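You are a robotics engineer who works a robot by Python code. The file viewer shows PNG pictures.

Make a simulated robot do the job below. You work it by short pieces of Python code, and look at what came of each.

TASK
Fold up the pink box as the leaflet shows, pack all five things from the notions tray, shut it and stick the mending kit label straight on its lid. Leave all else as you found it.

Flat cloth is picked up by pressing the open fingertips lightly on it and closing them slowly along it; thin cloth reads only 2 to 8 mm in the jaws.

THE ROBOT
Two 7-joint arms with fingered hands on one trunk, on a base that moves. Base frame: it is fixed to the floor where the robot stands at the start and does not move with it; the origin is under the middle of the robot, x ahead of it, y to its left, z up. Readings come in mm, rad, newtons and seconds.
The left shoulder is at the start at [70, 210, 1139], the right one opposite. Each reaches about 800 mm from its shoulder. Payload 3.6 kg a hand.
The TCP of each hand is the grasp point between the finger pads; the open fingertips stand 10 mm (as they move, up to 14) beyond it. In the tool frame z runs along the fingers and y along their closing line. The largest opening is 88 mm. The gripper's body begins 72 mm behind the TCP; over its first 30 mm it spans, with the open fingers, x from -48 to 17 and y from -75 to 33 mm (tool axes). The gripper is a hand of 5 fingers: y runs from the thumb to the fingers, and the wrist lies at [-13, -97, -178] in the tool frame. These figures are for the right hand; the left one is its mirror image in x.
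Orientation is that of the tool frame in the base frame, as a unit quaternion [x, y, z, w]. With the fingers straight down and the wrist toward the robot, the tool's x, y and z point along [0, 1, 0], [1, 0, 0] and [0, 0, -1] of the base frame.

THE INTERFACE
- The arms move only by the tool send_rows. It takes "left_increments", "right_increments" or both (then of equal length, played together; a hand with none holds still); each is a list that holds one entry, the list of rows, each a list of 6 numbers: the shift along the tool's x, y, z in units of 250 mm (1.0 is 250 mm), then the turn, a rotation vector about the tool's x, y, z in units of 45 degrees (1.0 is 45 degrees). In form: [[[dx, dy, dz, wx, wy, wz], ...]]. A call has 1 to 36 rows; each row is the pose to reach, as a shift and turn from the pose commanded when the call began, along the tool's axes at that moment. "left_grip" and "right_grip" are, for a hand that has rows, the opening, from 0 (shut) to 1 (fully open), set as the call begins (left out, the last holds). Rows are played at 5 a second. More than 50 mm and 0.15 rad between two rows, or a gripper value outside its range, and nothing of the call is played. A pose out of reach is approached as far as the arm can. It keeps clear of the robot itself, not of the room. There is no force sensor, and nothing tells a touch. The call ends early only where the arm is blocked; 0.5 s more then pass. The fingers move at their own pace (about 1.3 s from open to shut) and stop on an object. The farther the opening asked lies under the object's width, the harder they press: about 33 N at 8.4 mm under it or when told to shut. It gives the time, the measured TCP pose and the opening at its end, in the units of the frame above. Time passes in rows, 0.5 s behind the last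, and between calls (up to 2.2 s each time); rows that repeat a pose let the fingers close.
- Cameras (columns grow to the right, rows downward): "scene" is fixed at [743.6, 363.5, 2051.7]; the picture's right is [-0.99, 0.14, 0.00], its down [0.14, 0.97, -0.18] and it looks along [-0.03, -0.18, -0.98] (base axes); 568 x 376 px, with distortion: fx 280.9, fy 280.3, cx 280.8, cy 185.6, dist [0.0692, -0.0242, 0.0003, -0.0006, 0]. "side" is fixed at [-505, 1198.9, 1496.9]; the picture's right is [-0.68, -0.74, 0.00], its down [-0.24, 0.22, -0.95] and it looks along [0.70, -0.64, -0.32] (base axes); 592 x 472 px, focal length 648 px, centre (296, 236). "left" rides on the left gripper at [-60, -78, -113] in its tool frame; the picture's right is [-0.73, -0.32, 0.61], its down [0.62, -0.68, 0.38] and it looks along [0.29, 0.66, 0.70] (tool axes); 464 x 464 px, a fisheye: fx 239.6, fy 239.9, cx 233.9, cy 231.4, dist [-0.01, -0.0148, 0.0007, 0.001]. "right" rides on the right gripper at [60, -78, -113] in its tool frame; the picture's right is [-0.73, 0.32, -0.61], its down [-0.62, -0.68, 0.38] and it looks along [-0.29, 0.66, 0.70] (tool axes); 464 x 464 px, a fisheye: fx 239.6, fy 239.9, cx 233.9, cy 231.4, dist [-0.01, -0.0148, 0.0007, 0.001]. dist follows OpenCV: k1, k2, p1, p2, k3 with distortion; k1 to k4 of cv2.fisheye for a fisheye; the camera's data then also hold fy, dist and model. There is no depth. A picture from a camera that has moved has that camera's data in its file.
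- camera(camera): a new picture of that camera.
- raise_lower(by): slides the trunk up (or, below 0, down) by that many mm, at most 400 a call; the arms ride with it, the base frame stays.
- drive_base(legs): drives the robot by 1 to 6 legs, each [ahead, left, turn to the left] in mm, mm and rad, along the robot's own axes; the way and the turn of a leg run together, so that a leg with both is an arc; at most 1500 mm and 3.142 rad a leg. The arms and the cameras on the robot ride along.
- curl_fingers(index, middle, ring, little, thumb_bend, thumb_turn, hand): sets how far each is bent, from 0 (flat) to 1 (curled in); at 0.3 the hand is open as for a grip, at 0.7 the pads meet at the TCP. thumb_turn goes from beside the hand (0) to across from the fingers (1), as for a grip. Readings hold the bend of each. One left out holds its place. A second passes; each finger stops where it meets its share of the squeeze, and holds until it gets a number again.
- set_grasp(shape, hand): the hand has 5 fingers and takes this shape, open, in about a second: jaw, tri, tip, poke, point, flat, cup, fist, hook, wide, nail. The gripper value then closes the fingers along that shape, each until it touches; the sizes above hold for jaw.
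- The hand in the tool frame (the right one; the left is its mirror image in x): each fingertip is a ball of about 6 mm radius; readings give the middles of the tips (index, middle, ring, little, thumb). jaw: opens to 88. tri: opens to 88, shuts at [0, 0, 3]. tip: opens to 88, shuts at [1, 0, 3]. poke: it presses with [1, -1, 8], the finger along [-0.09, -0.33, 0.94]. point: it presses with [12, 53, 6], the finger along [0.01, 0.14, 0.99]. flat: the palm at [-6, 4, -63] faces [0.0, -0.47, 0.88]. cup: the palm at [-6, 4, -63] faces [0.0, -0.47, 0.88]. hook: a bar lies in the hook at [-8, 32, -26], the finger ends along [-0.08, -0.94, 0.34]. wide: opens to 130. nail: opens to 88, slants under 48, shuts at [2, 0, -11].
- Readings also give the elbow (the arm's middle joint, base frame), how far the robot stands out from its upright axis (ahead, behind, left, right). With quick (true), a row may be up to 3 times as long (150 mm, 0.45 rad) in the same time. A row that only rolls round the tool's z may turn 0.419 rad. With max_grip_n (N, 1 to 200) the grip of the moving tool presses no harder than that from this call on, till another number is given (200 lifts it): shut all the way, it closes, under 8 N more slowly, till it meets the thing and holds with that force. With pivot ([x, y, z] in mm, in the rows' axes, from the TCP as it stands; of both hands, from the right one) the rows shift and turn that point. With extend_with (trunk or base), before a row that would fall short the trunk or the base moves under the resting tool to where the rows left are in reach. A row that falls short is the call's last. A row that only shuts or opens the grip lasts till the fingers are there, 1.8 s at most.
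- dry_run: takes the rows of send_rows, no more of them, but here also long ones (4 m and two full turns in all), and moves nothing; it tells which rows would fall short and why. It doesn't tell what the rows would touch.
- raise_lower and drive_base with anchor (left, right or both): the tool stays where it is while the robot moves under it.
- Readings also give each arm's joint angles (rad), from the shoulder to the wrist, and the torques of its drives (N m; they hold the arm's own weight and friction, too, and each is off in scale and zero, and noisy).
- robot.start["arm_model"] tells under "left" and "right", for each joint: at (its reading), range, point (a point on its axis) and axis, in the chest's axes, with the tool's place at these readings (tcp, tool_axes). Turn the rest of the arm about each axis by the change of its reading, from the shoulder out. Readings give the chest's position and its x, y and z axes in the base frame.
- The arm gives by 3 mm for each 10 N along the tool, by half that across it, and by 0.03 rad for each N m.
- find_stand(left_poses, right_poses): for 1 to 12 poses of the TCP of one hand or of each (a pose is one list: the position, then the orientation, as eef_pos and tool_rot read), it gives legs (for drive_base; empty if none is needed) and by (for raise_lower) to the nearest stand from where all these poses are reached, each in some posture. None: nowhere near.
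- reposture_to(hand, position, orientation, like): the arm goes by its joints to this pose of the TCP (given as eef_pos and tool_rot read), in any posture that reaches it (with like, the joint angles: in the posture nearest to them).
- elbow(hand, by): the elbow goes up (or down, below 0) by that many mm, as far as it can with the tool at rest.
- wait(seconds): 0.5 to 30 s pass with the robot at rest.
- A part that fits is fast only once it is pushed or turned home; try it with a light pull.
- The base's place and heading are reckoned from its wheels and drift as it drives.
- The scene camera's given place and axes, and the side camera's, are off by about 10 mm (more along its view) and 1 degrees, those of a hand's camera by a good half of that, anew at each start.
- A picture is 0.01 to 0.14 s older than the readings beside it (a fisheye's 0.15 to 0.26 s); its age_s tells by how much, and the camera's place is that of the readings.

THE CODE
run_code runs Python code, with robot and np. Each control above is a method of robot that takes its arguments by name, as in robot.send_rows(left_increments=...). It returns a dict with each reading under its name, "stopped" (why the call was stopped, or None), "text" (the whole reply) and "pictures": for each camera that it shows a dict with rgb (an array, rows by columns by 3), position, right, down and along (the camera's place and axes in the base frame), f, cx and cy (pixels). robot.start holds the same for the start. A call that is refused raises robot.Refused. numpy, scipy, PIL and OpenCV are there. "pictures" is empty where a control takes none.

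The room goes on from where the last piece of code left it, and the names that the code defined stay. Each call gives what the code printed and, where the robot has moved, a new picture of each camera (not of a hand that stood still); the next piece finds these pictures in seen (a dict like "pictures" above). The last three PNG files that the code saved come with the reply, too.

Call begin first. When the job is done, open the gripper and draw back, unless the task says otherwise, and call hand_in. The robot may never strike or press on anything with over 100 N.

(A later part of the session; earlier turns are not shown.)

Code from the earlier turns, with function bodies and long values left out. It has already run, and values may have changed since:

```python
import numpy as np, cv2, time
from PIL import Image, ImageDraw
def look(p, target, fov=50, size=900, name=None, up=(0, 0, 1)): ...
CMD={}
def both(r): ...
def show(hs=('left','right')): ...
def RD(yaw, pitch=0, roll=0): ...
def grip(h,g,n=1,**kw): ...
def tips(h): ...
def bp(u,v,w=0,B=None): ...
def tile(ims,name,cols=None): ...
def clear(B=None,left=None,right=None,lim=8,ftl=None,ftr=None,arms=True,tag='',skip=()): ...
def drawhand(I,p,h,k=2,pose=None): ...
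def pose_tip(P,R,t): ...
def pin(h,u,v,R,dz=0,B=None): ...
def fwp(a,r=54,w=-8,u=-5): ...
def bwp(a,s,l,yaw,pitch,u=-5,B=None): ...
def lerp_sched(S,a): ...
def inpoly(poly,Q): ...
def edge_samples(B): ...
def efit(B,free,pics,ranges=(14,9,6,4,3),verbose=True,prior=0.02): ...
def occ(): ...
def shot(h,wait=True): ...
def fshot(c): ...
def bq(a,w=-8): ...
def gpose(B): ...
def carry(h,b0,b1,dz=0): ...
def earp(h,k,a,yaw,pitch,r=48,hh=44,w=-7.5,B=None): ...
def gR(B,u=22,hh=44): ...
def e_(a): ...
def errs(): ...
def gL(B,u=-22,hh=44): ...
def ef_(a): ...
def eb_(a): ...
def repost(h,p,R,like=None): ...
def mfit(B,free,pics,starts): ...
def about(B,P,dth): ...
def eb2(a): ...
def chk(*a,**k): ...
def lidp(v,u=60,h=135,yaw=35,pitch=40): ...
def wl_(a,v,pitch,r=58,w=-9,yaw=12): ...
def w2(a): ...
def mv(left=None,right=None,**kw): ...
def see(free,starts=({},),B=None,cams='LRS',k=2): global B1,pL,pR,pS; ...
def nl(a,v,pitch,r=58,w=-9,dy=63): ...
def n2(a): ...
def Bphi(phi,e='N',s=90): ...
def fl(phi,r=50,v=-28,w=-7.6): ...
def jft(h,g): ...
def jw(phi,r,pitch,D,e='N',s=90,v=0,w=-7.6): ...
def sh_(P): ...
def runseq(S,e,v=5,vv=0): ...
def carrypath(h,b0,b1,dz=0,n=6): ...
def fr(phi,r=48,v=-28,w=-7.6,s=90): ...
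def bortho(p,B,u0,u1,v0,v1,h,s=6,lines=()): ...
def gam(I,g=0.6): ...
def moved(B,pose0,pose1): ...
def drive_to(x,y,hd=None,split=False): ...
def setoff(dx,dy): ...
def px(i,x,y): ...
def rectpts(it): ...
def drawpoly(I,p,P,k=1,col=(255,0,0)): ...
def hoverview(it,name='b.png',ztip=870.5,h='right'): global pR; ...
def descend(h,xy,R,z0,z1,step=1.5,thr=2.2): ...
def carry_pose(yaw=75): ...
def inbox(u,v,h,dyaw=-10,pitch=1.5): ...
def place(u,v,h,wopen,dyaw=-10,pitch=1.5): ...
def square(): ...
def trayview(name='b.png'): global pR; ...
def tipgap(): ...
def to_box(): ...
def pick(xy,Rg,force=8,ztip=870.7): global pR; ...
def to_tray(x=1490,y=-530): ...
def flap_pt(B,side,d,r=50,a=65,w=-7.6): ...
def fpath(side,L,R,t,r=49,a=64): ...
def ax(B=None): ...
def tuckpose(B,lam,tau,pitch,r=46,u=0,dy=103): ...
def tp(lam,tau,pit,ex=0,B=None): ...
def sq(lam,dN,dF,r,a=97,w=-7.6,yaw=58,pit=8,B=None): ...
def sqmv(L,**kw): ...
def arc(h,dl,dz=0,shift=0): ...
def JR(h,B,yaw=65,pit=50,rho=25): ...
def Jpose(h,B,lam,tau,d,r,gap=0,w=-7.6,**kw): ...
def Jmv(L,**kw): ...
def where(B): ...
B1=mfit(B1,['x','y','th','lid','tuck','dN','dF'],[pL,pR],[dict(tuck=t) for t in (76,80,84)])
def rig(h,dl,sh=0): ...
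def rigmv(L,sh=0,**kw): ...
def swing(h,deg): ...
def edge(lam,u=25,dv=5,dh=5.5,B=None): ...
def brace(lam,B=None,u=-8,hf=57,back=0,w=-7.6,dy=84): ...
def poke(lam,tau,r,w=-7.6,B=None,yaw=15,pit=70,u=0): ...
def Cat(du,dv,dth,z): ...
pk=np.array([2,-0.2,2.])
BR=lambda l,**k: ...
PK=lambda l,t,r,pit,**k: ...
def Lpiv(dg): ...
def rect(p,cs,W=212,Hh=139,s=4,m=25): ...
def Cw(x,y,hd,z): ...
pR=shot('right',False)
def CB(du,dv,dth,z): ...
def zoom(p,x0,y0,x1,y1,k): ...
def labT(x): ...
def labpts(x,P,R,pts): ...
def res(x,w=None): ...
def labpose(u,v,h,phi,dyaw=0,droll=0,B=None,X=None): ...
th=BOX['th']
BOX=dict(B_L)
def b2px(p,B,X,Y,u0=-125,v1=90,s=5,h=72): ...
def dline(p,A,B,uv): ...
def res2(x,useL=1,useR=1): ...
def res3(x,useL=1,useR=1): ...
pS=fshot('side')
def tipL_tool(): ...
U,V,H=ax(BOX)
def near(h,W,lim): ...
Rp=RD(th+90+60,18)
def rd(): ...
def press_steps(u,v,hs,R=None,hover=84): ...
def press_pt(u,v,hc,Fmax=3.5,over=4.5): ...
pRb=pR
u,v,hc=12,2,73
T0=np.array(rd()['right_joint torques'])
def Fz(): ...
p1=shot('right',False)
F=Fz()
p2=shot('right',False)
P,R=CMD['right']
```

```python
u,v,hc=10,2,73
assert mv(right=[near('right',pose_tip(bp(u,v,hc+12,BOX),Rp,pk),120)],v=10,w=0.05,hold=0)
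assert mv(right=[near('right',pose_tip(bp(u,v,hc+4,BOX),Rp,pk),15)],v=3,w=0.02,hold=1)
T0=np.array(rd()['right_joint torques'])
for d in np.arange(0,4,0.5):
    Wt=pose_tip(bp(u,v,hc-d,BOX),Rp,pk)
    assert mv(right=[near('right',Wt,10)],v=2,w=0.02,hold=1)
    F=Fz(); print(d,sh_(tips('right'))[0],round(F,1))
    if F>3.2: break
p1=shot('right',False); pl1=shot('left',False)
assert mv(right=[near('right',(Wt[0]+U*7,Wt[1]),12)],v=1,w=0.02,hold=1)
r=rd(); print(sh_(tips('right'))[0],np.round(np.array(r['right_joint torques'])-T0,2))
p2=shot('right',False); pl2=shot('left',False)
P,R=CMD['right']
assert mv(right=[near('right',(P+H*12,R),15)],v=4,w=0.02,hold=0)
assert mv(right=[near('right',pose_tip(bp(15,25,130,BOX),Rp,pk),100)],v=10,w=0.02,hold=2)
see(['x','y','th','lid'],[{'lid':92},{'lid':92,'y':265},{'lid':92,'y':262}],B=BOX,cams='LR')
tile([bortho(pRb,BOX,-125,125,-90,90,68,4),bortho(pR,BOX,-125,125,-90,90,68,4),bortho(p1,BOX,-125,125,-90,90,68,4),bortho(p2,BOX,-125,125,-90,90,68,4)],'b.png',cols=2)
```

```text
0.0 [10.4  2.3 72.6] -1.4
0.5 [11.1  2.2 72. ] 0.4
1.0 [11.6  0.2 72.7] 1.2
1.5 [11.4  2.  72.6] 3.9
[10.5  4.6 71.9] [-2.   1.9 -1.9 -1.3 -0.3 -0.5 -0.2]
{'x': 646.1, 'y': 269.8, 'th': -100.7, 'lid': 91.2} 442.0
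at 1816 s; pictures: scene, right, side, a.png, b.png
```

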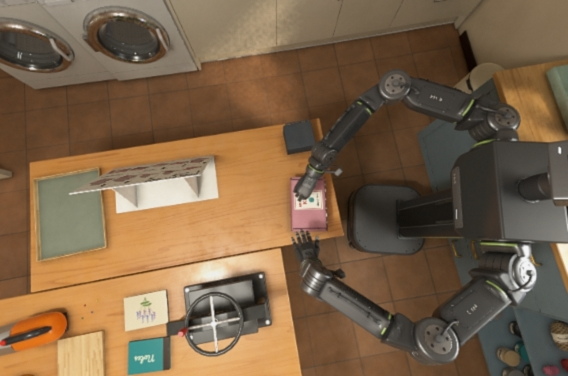

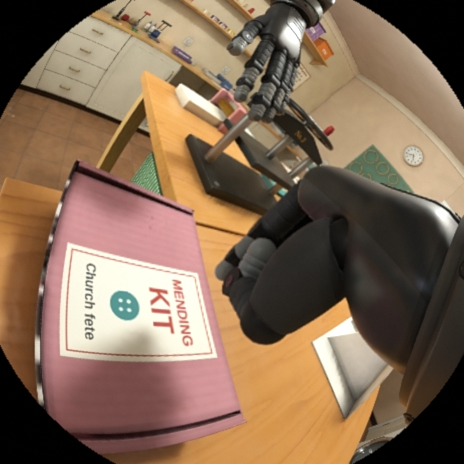

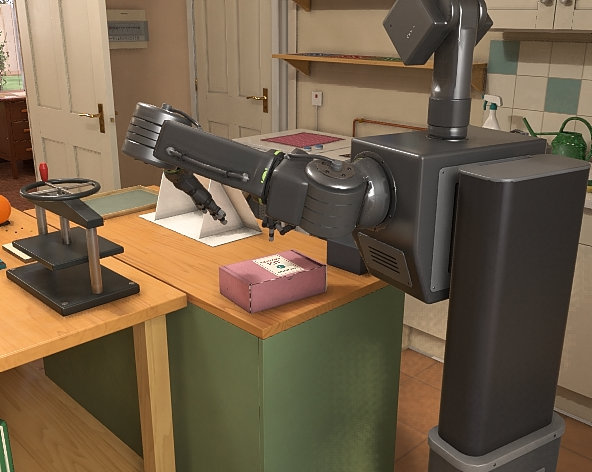

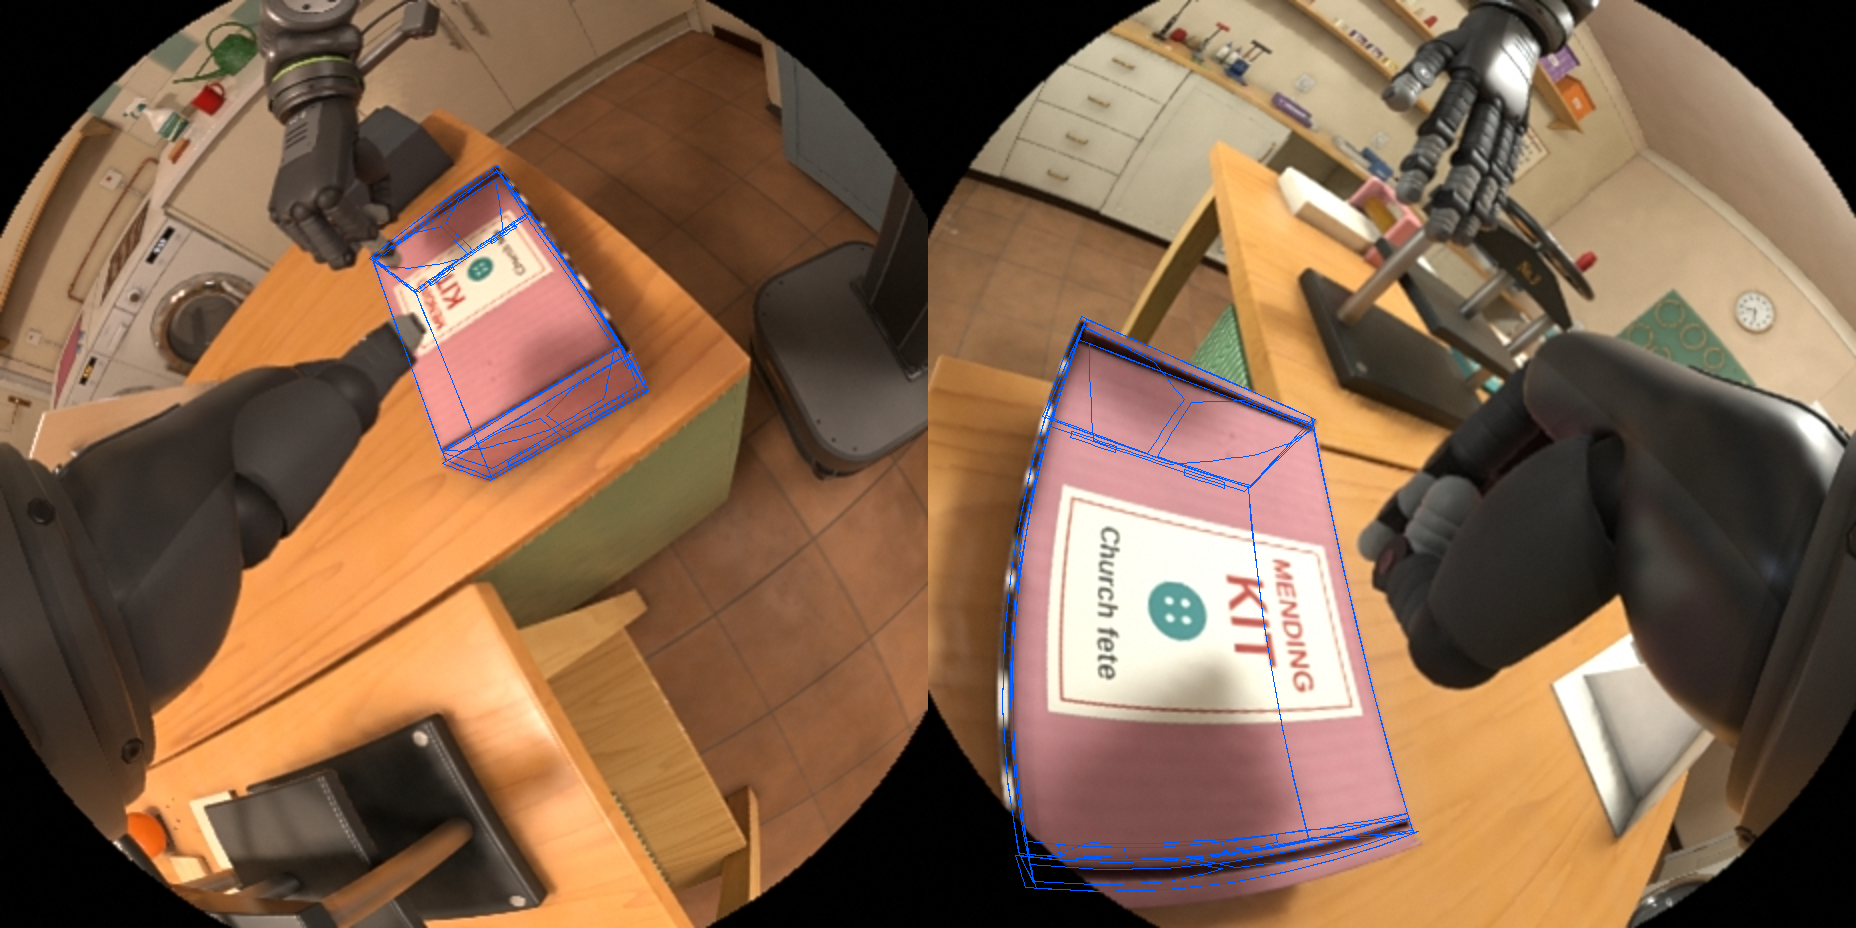

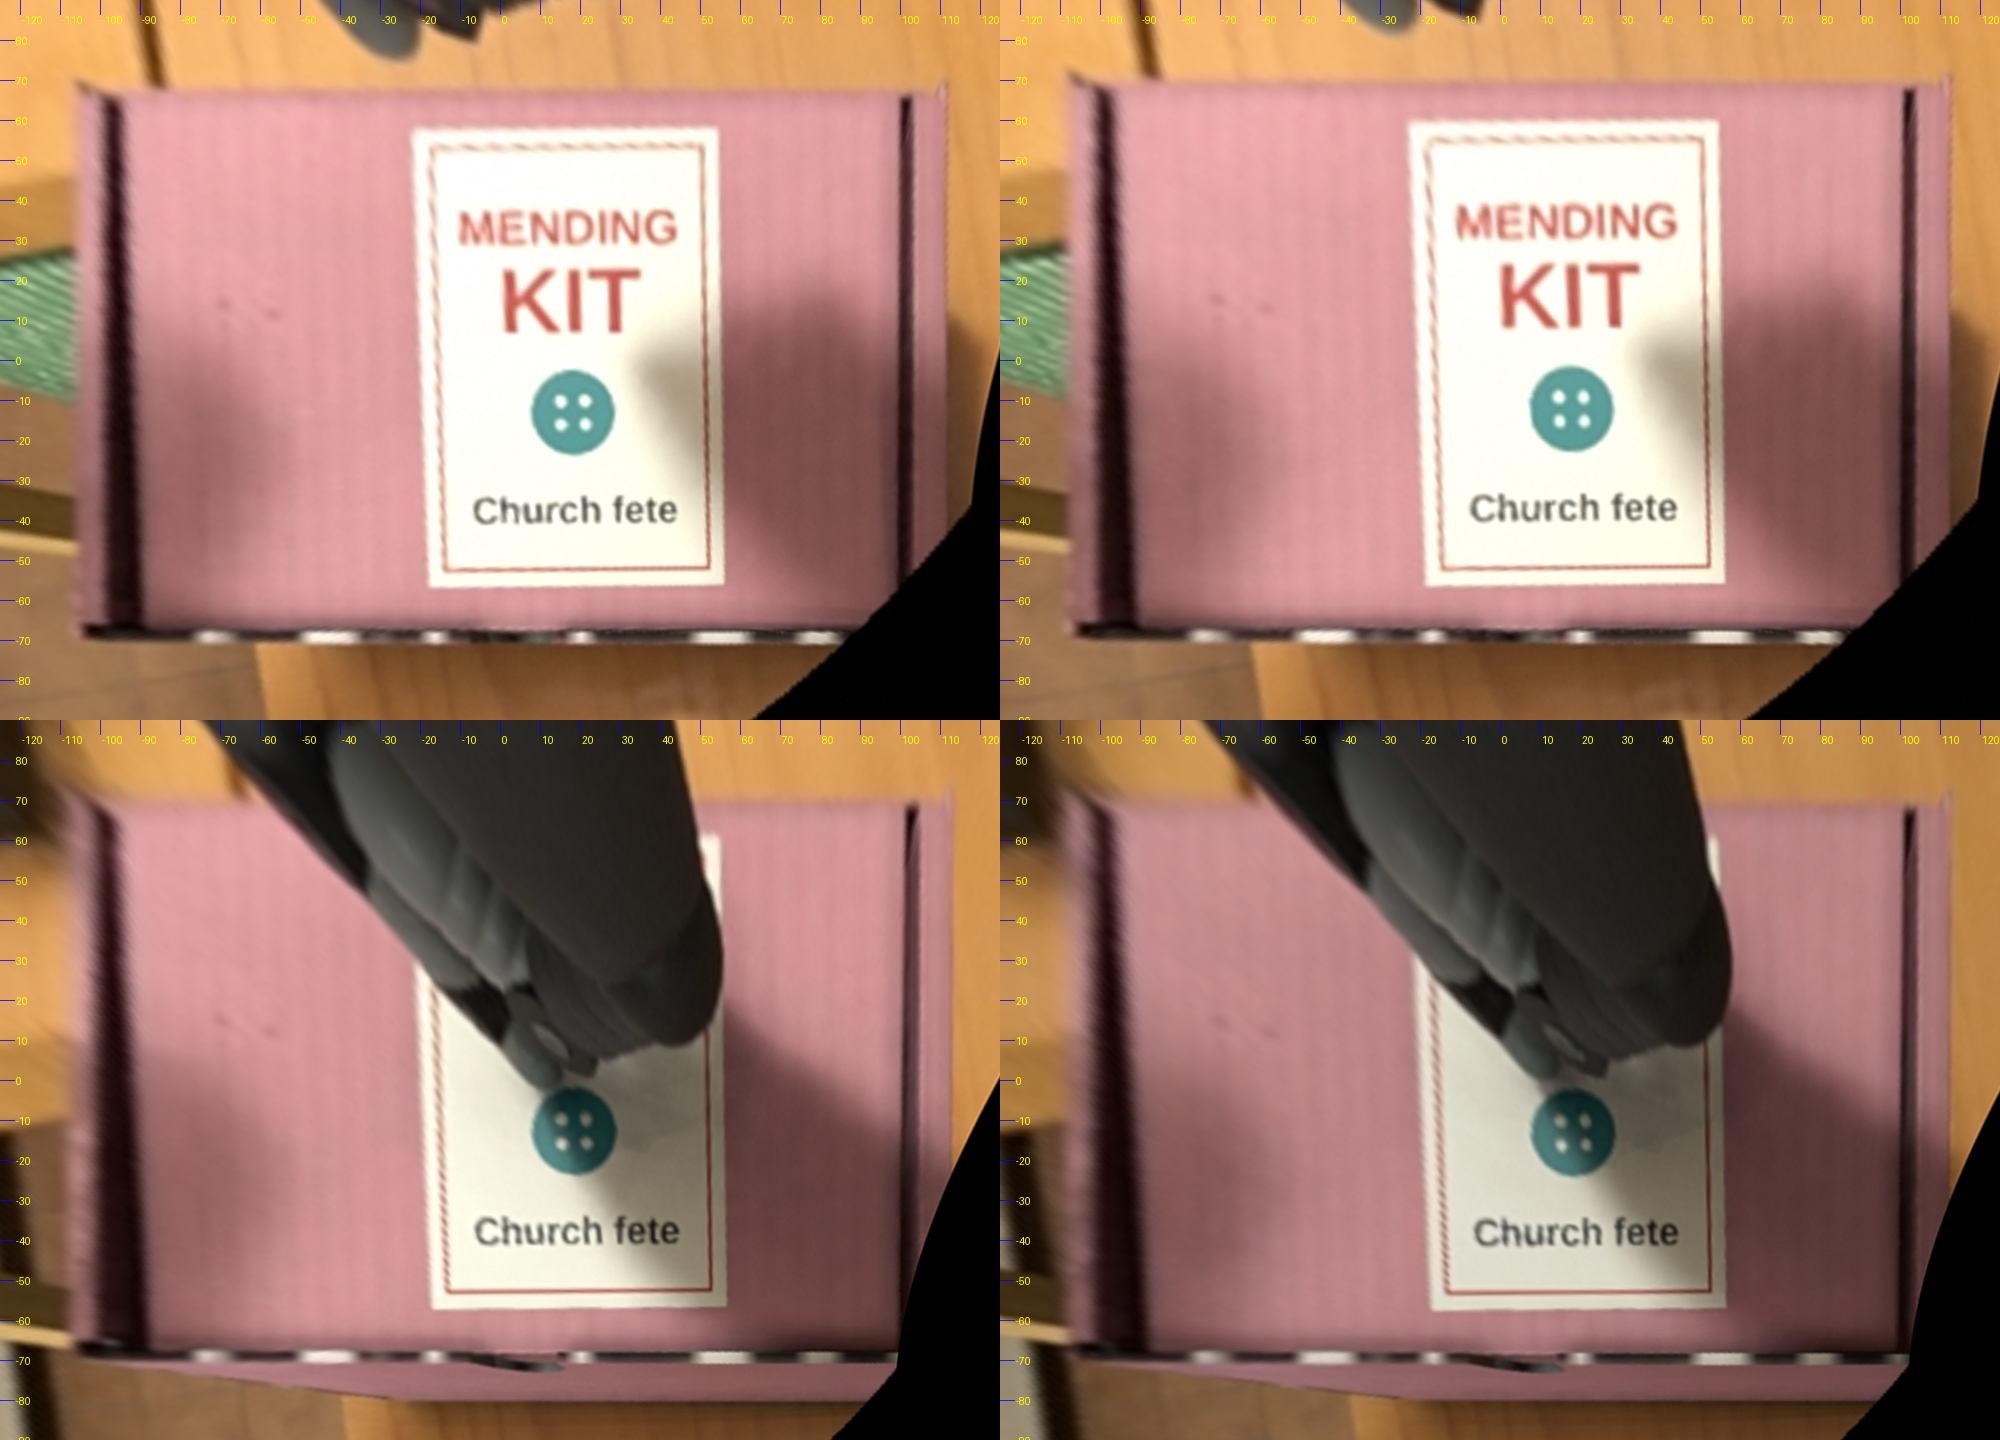

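```python
Wr1=pose_tip(bp(15,10,230,BOX),Rp,pk); Wr2=pose_tip(bp(110,-140,290,BOX),RD(th+90+45,25),pk)
PL,RL=CMD['left']
Wl=(PL+np.array([-90,60,110]),RL)
assert mv(right=[Wr1,Wr2],v=20,w=0.07,hold=1)
assert mv(left=[Wl],v=20,w=0.07,hold=1)
for h in ('left','right'):
    r=robot.set_grasp(shape='jaw',hand=h); both(r)
grip('left',1.0,n=4); grip('right',1.0,n=4)
r=robot.wait(seconds=8); both(r); show()
print(r['left_grip_width'],r['right_grip_width'])
s0=robot.start['pictures']['scene']['rgb']; s1=robot.camera(camera='scene')['pictures']['scene']['rgb']
d0=robot.start['pictures']['side']['rgb']; d1=robot.camera(camera='side')['pictures']['side']['rgb']
tile([Image.fromarray(x).resize((994,658),Image.LANCZOS) for x in (s0,s1)],'a.png')
tile([Image.fromarray(x).resize((888,708),Image.LANCZOS) for x in (d0,d1)],'b.png')
pL=shot('left',False); pR=shot('right',False)
tile([Image.fromarray(look(p,bp(0,0,50,BOX),fov=45,size=850)['rgb']) for p in (pL,pR)],'c.png')
```

```text
left pos [ 611.3  519.8 1171.5] err [0. 0. 0.] rot err deg [0. 0. 0.] w 85.2 q [2.27, 0.98, -2.12, 1.7, 2.2, -1.29, -0.74] elb [423.3, 773.6, 1352.2]
right pos [ 488.9  183.8 1151.6] err [0. 0. 0.] rot err deg [0. 0. 0.] w 80.7 q [1.07, 1.13, -0.91, 2.37, 1.19, -0.83, 0.41] elb [167.0, -120.6, 1186.3]
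85.2 80.7
at 1837 s; pictures: scene, right, left, side, a.png, b.png, c.png
```

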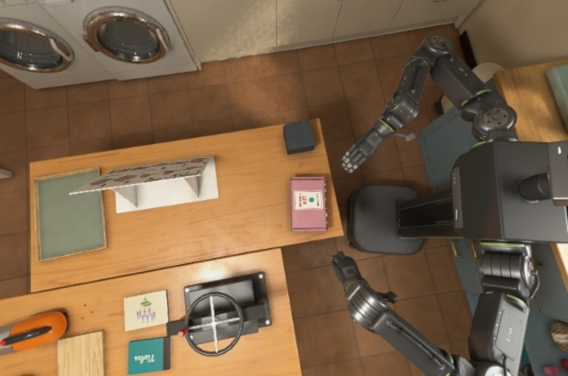

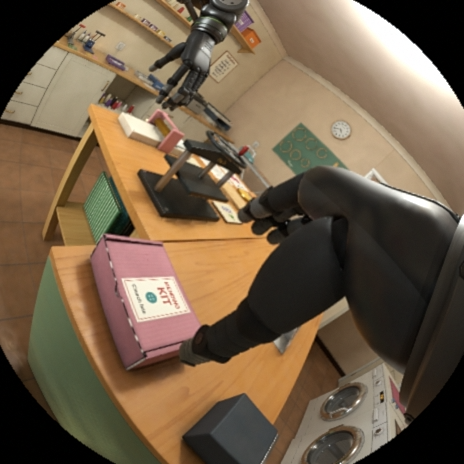

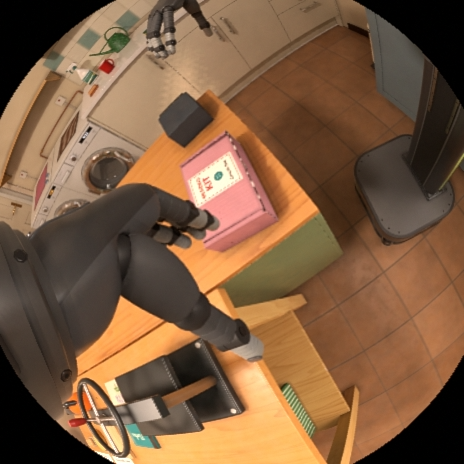

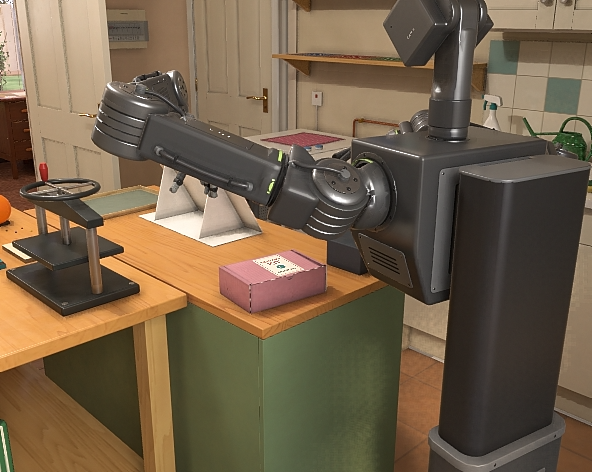

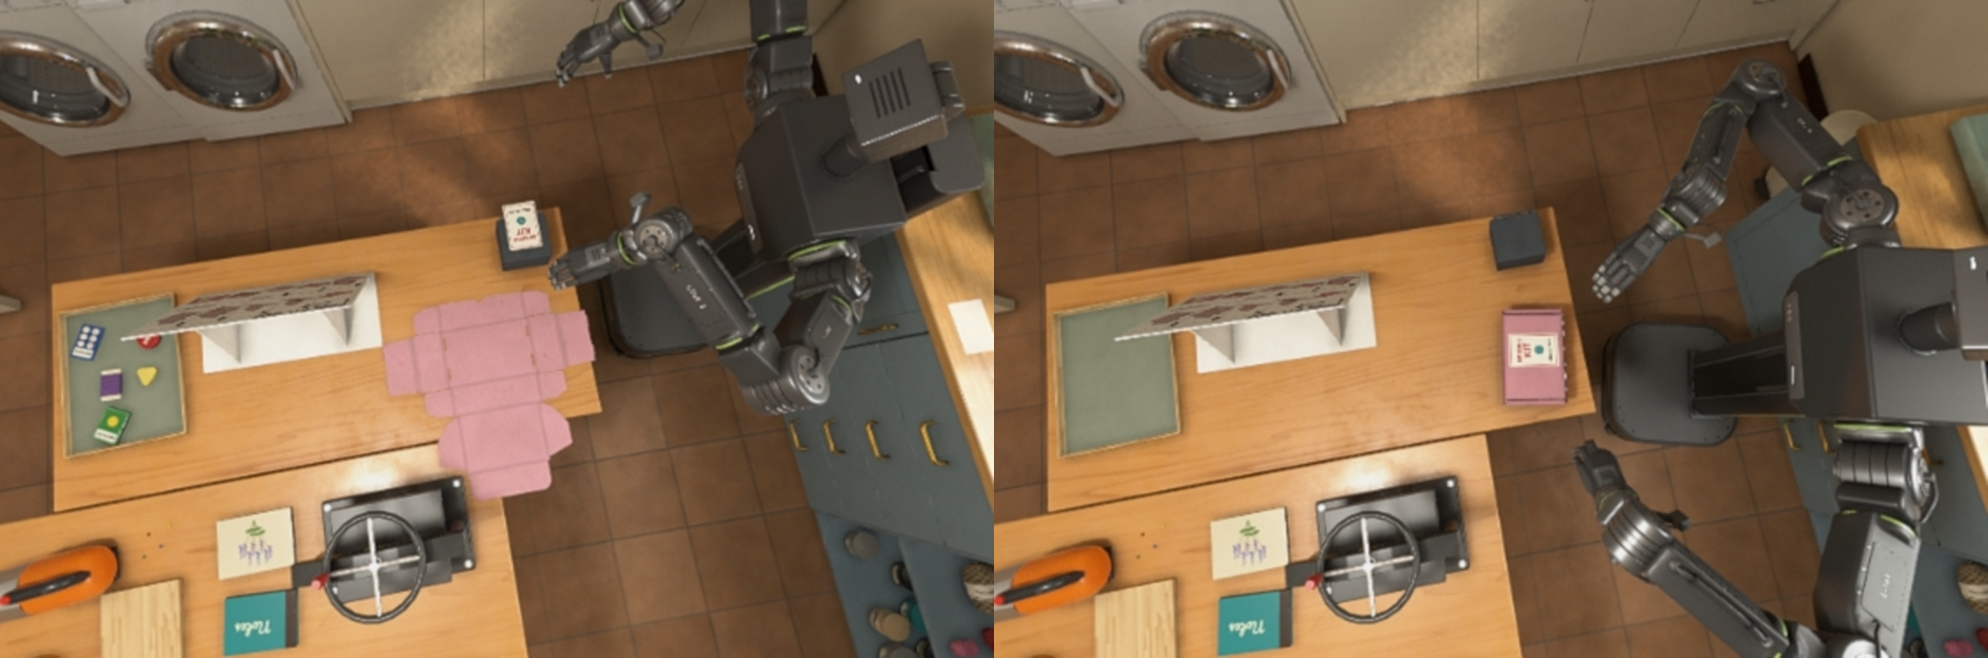

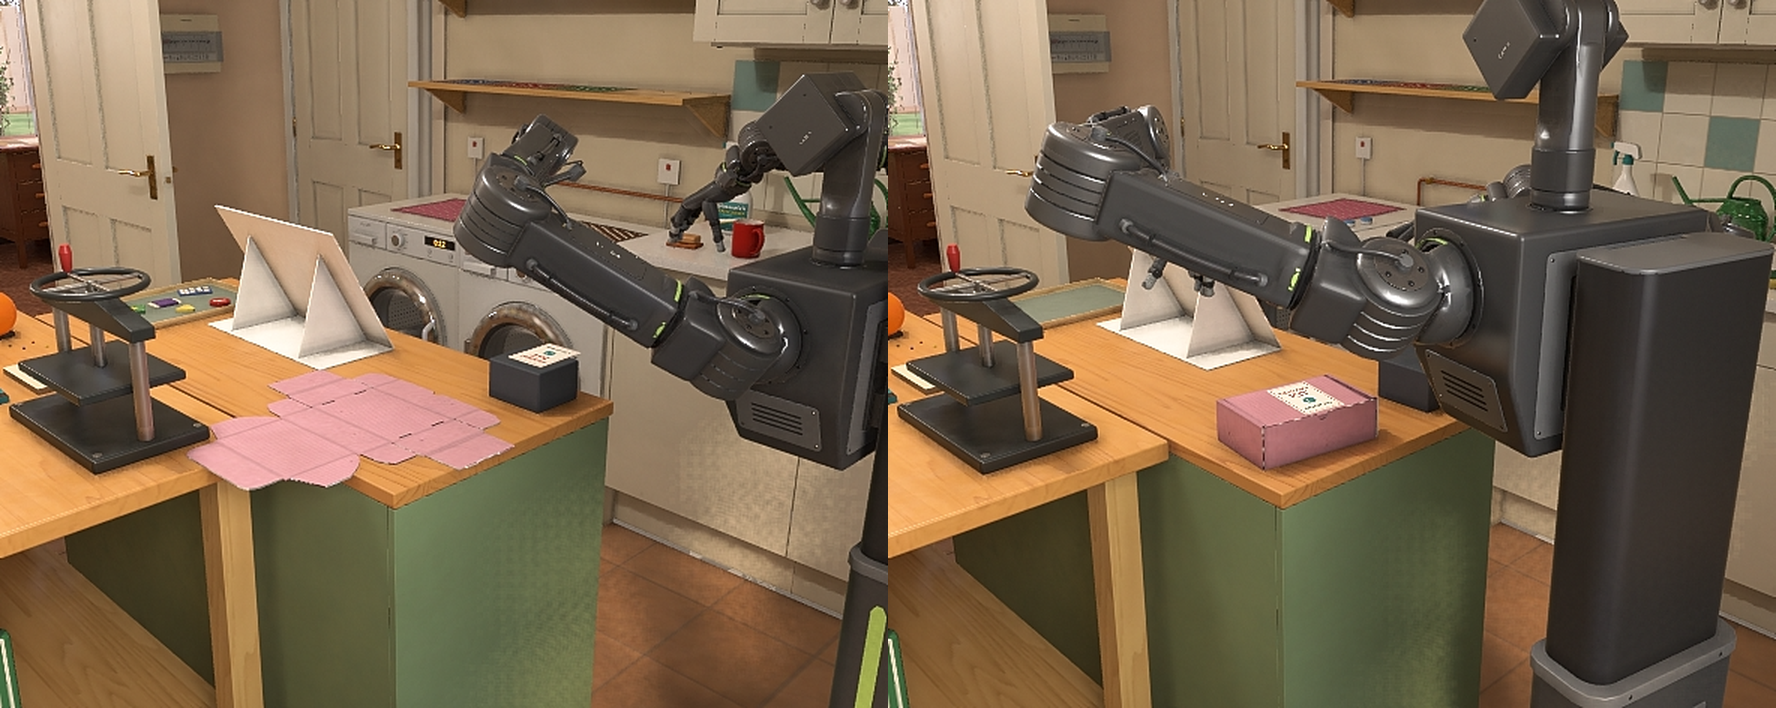

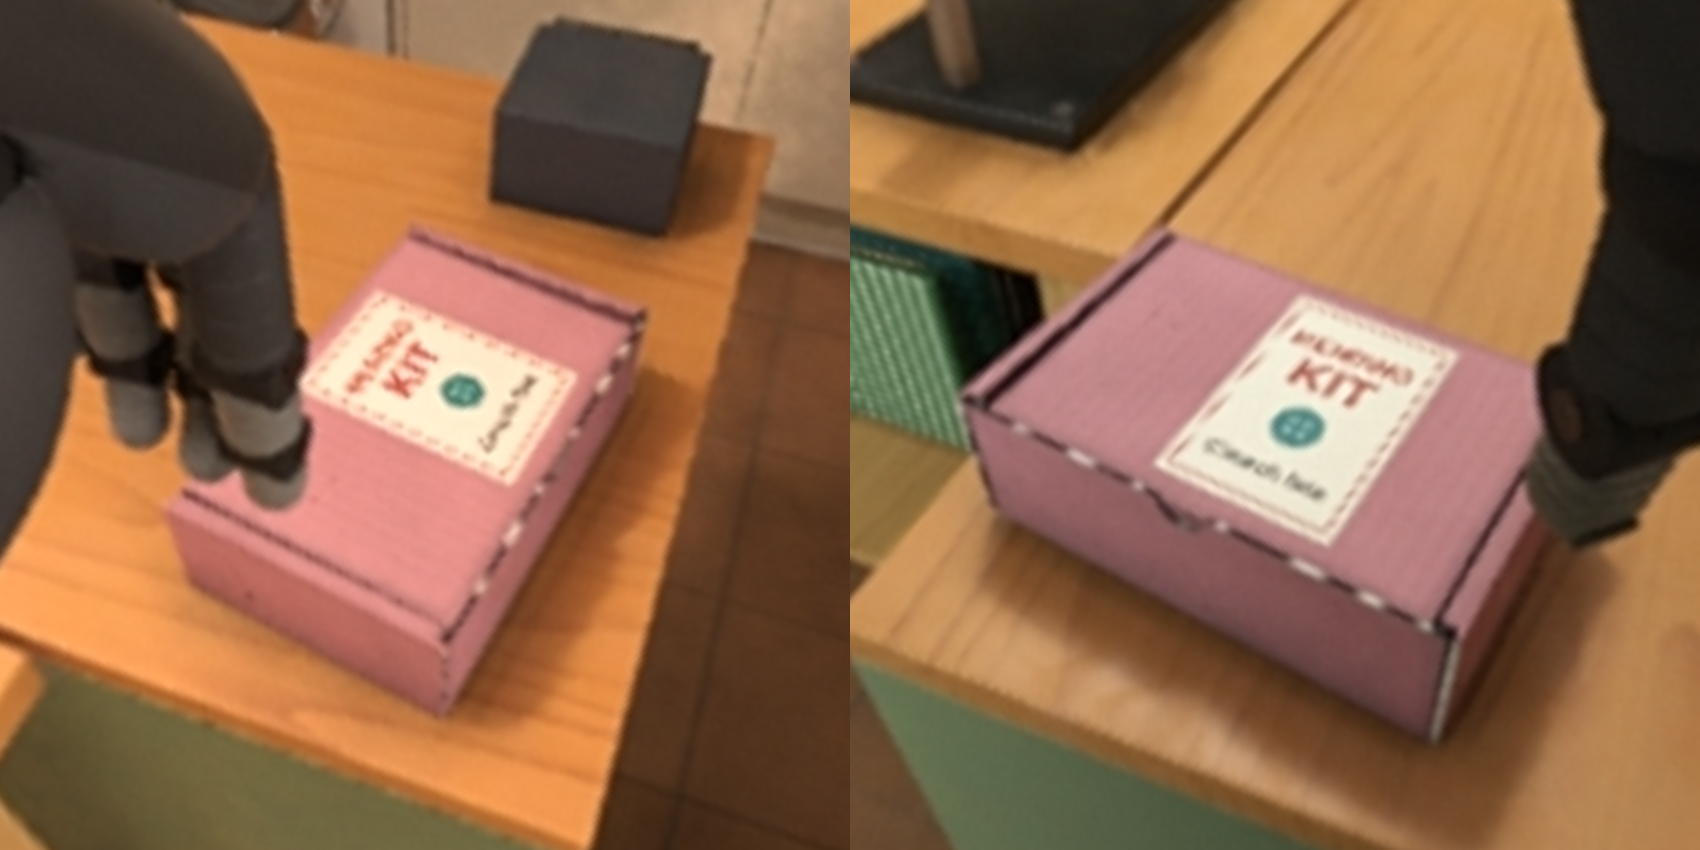

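Request:
hand_in()

```text
Handed in.
```

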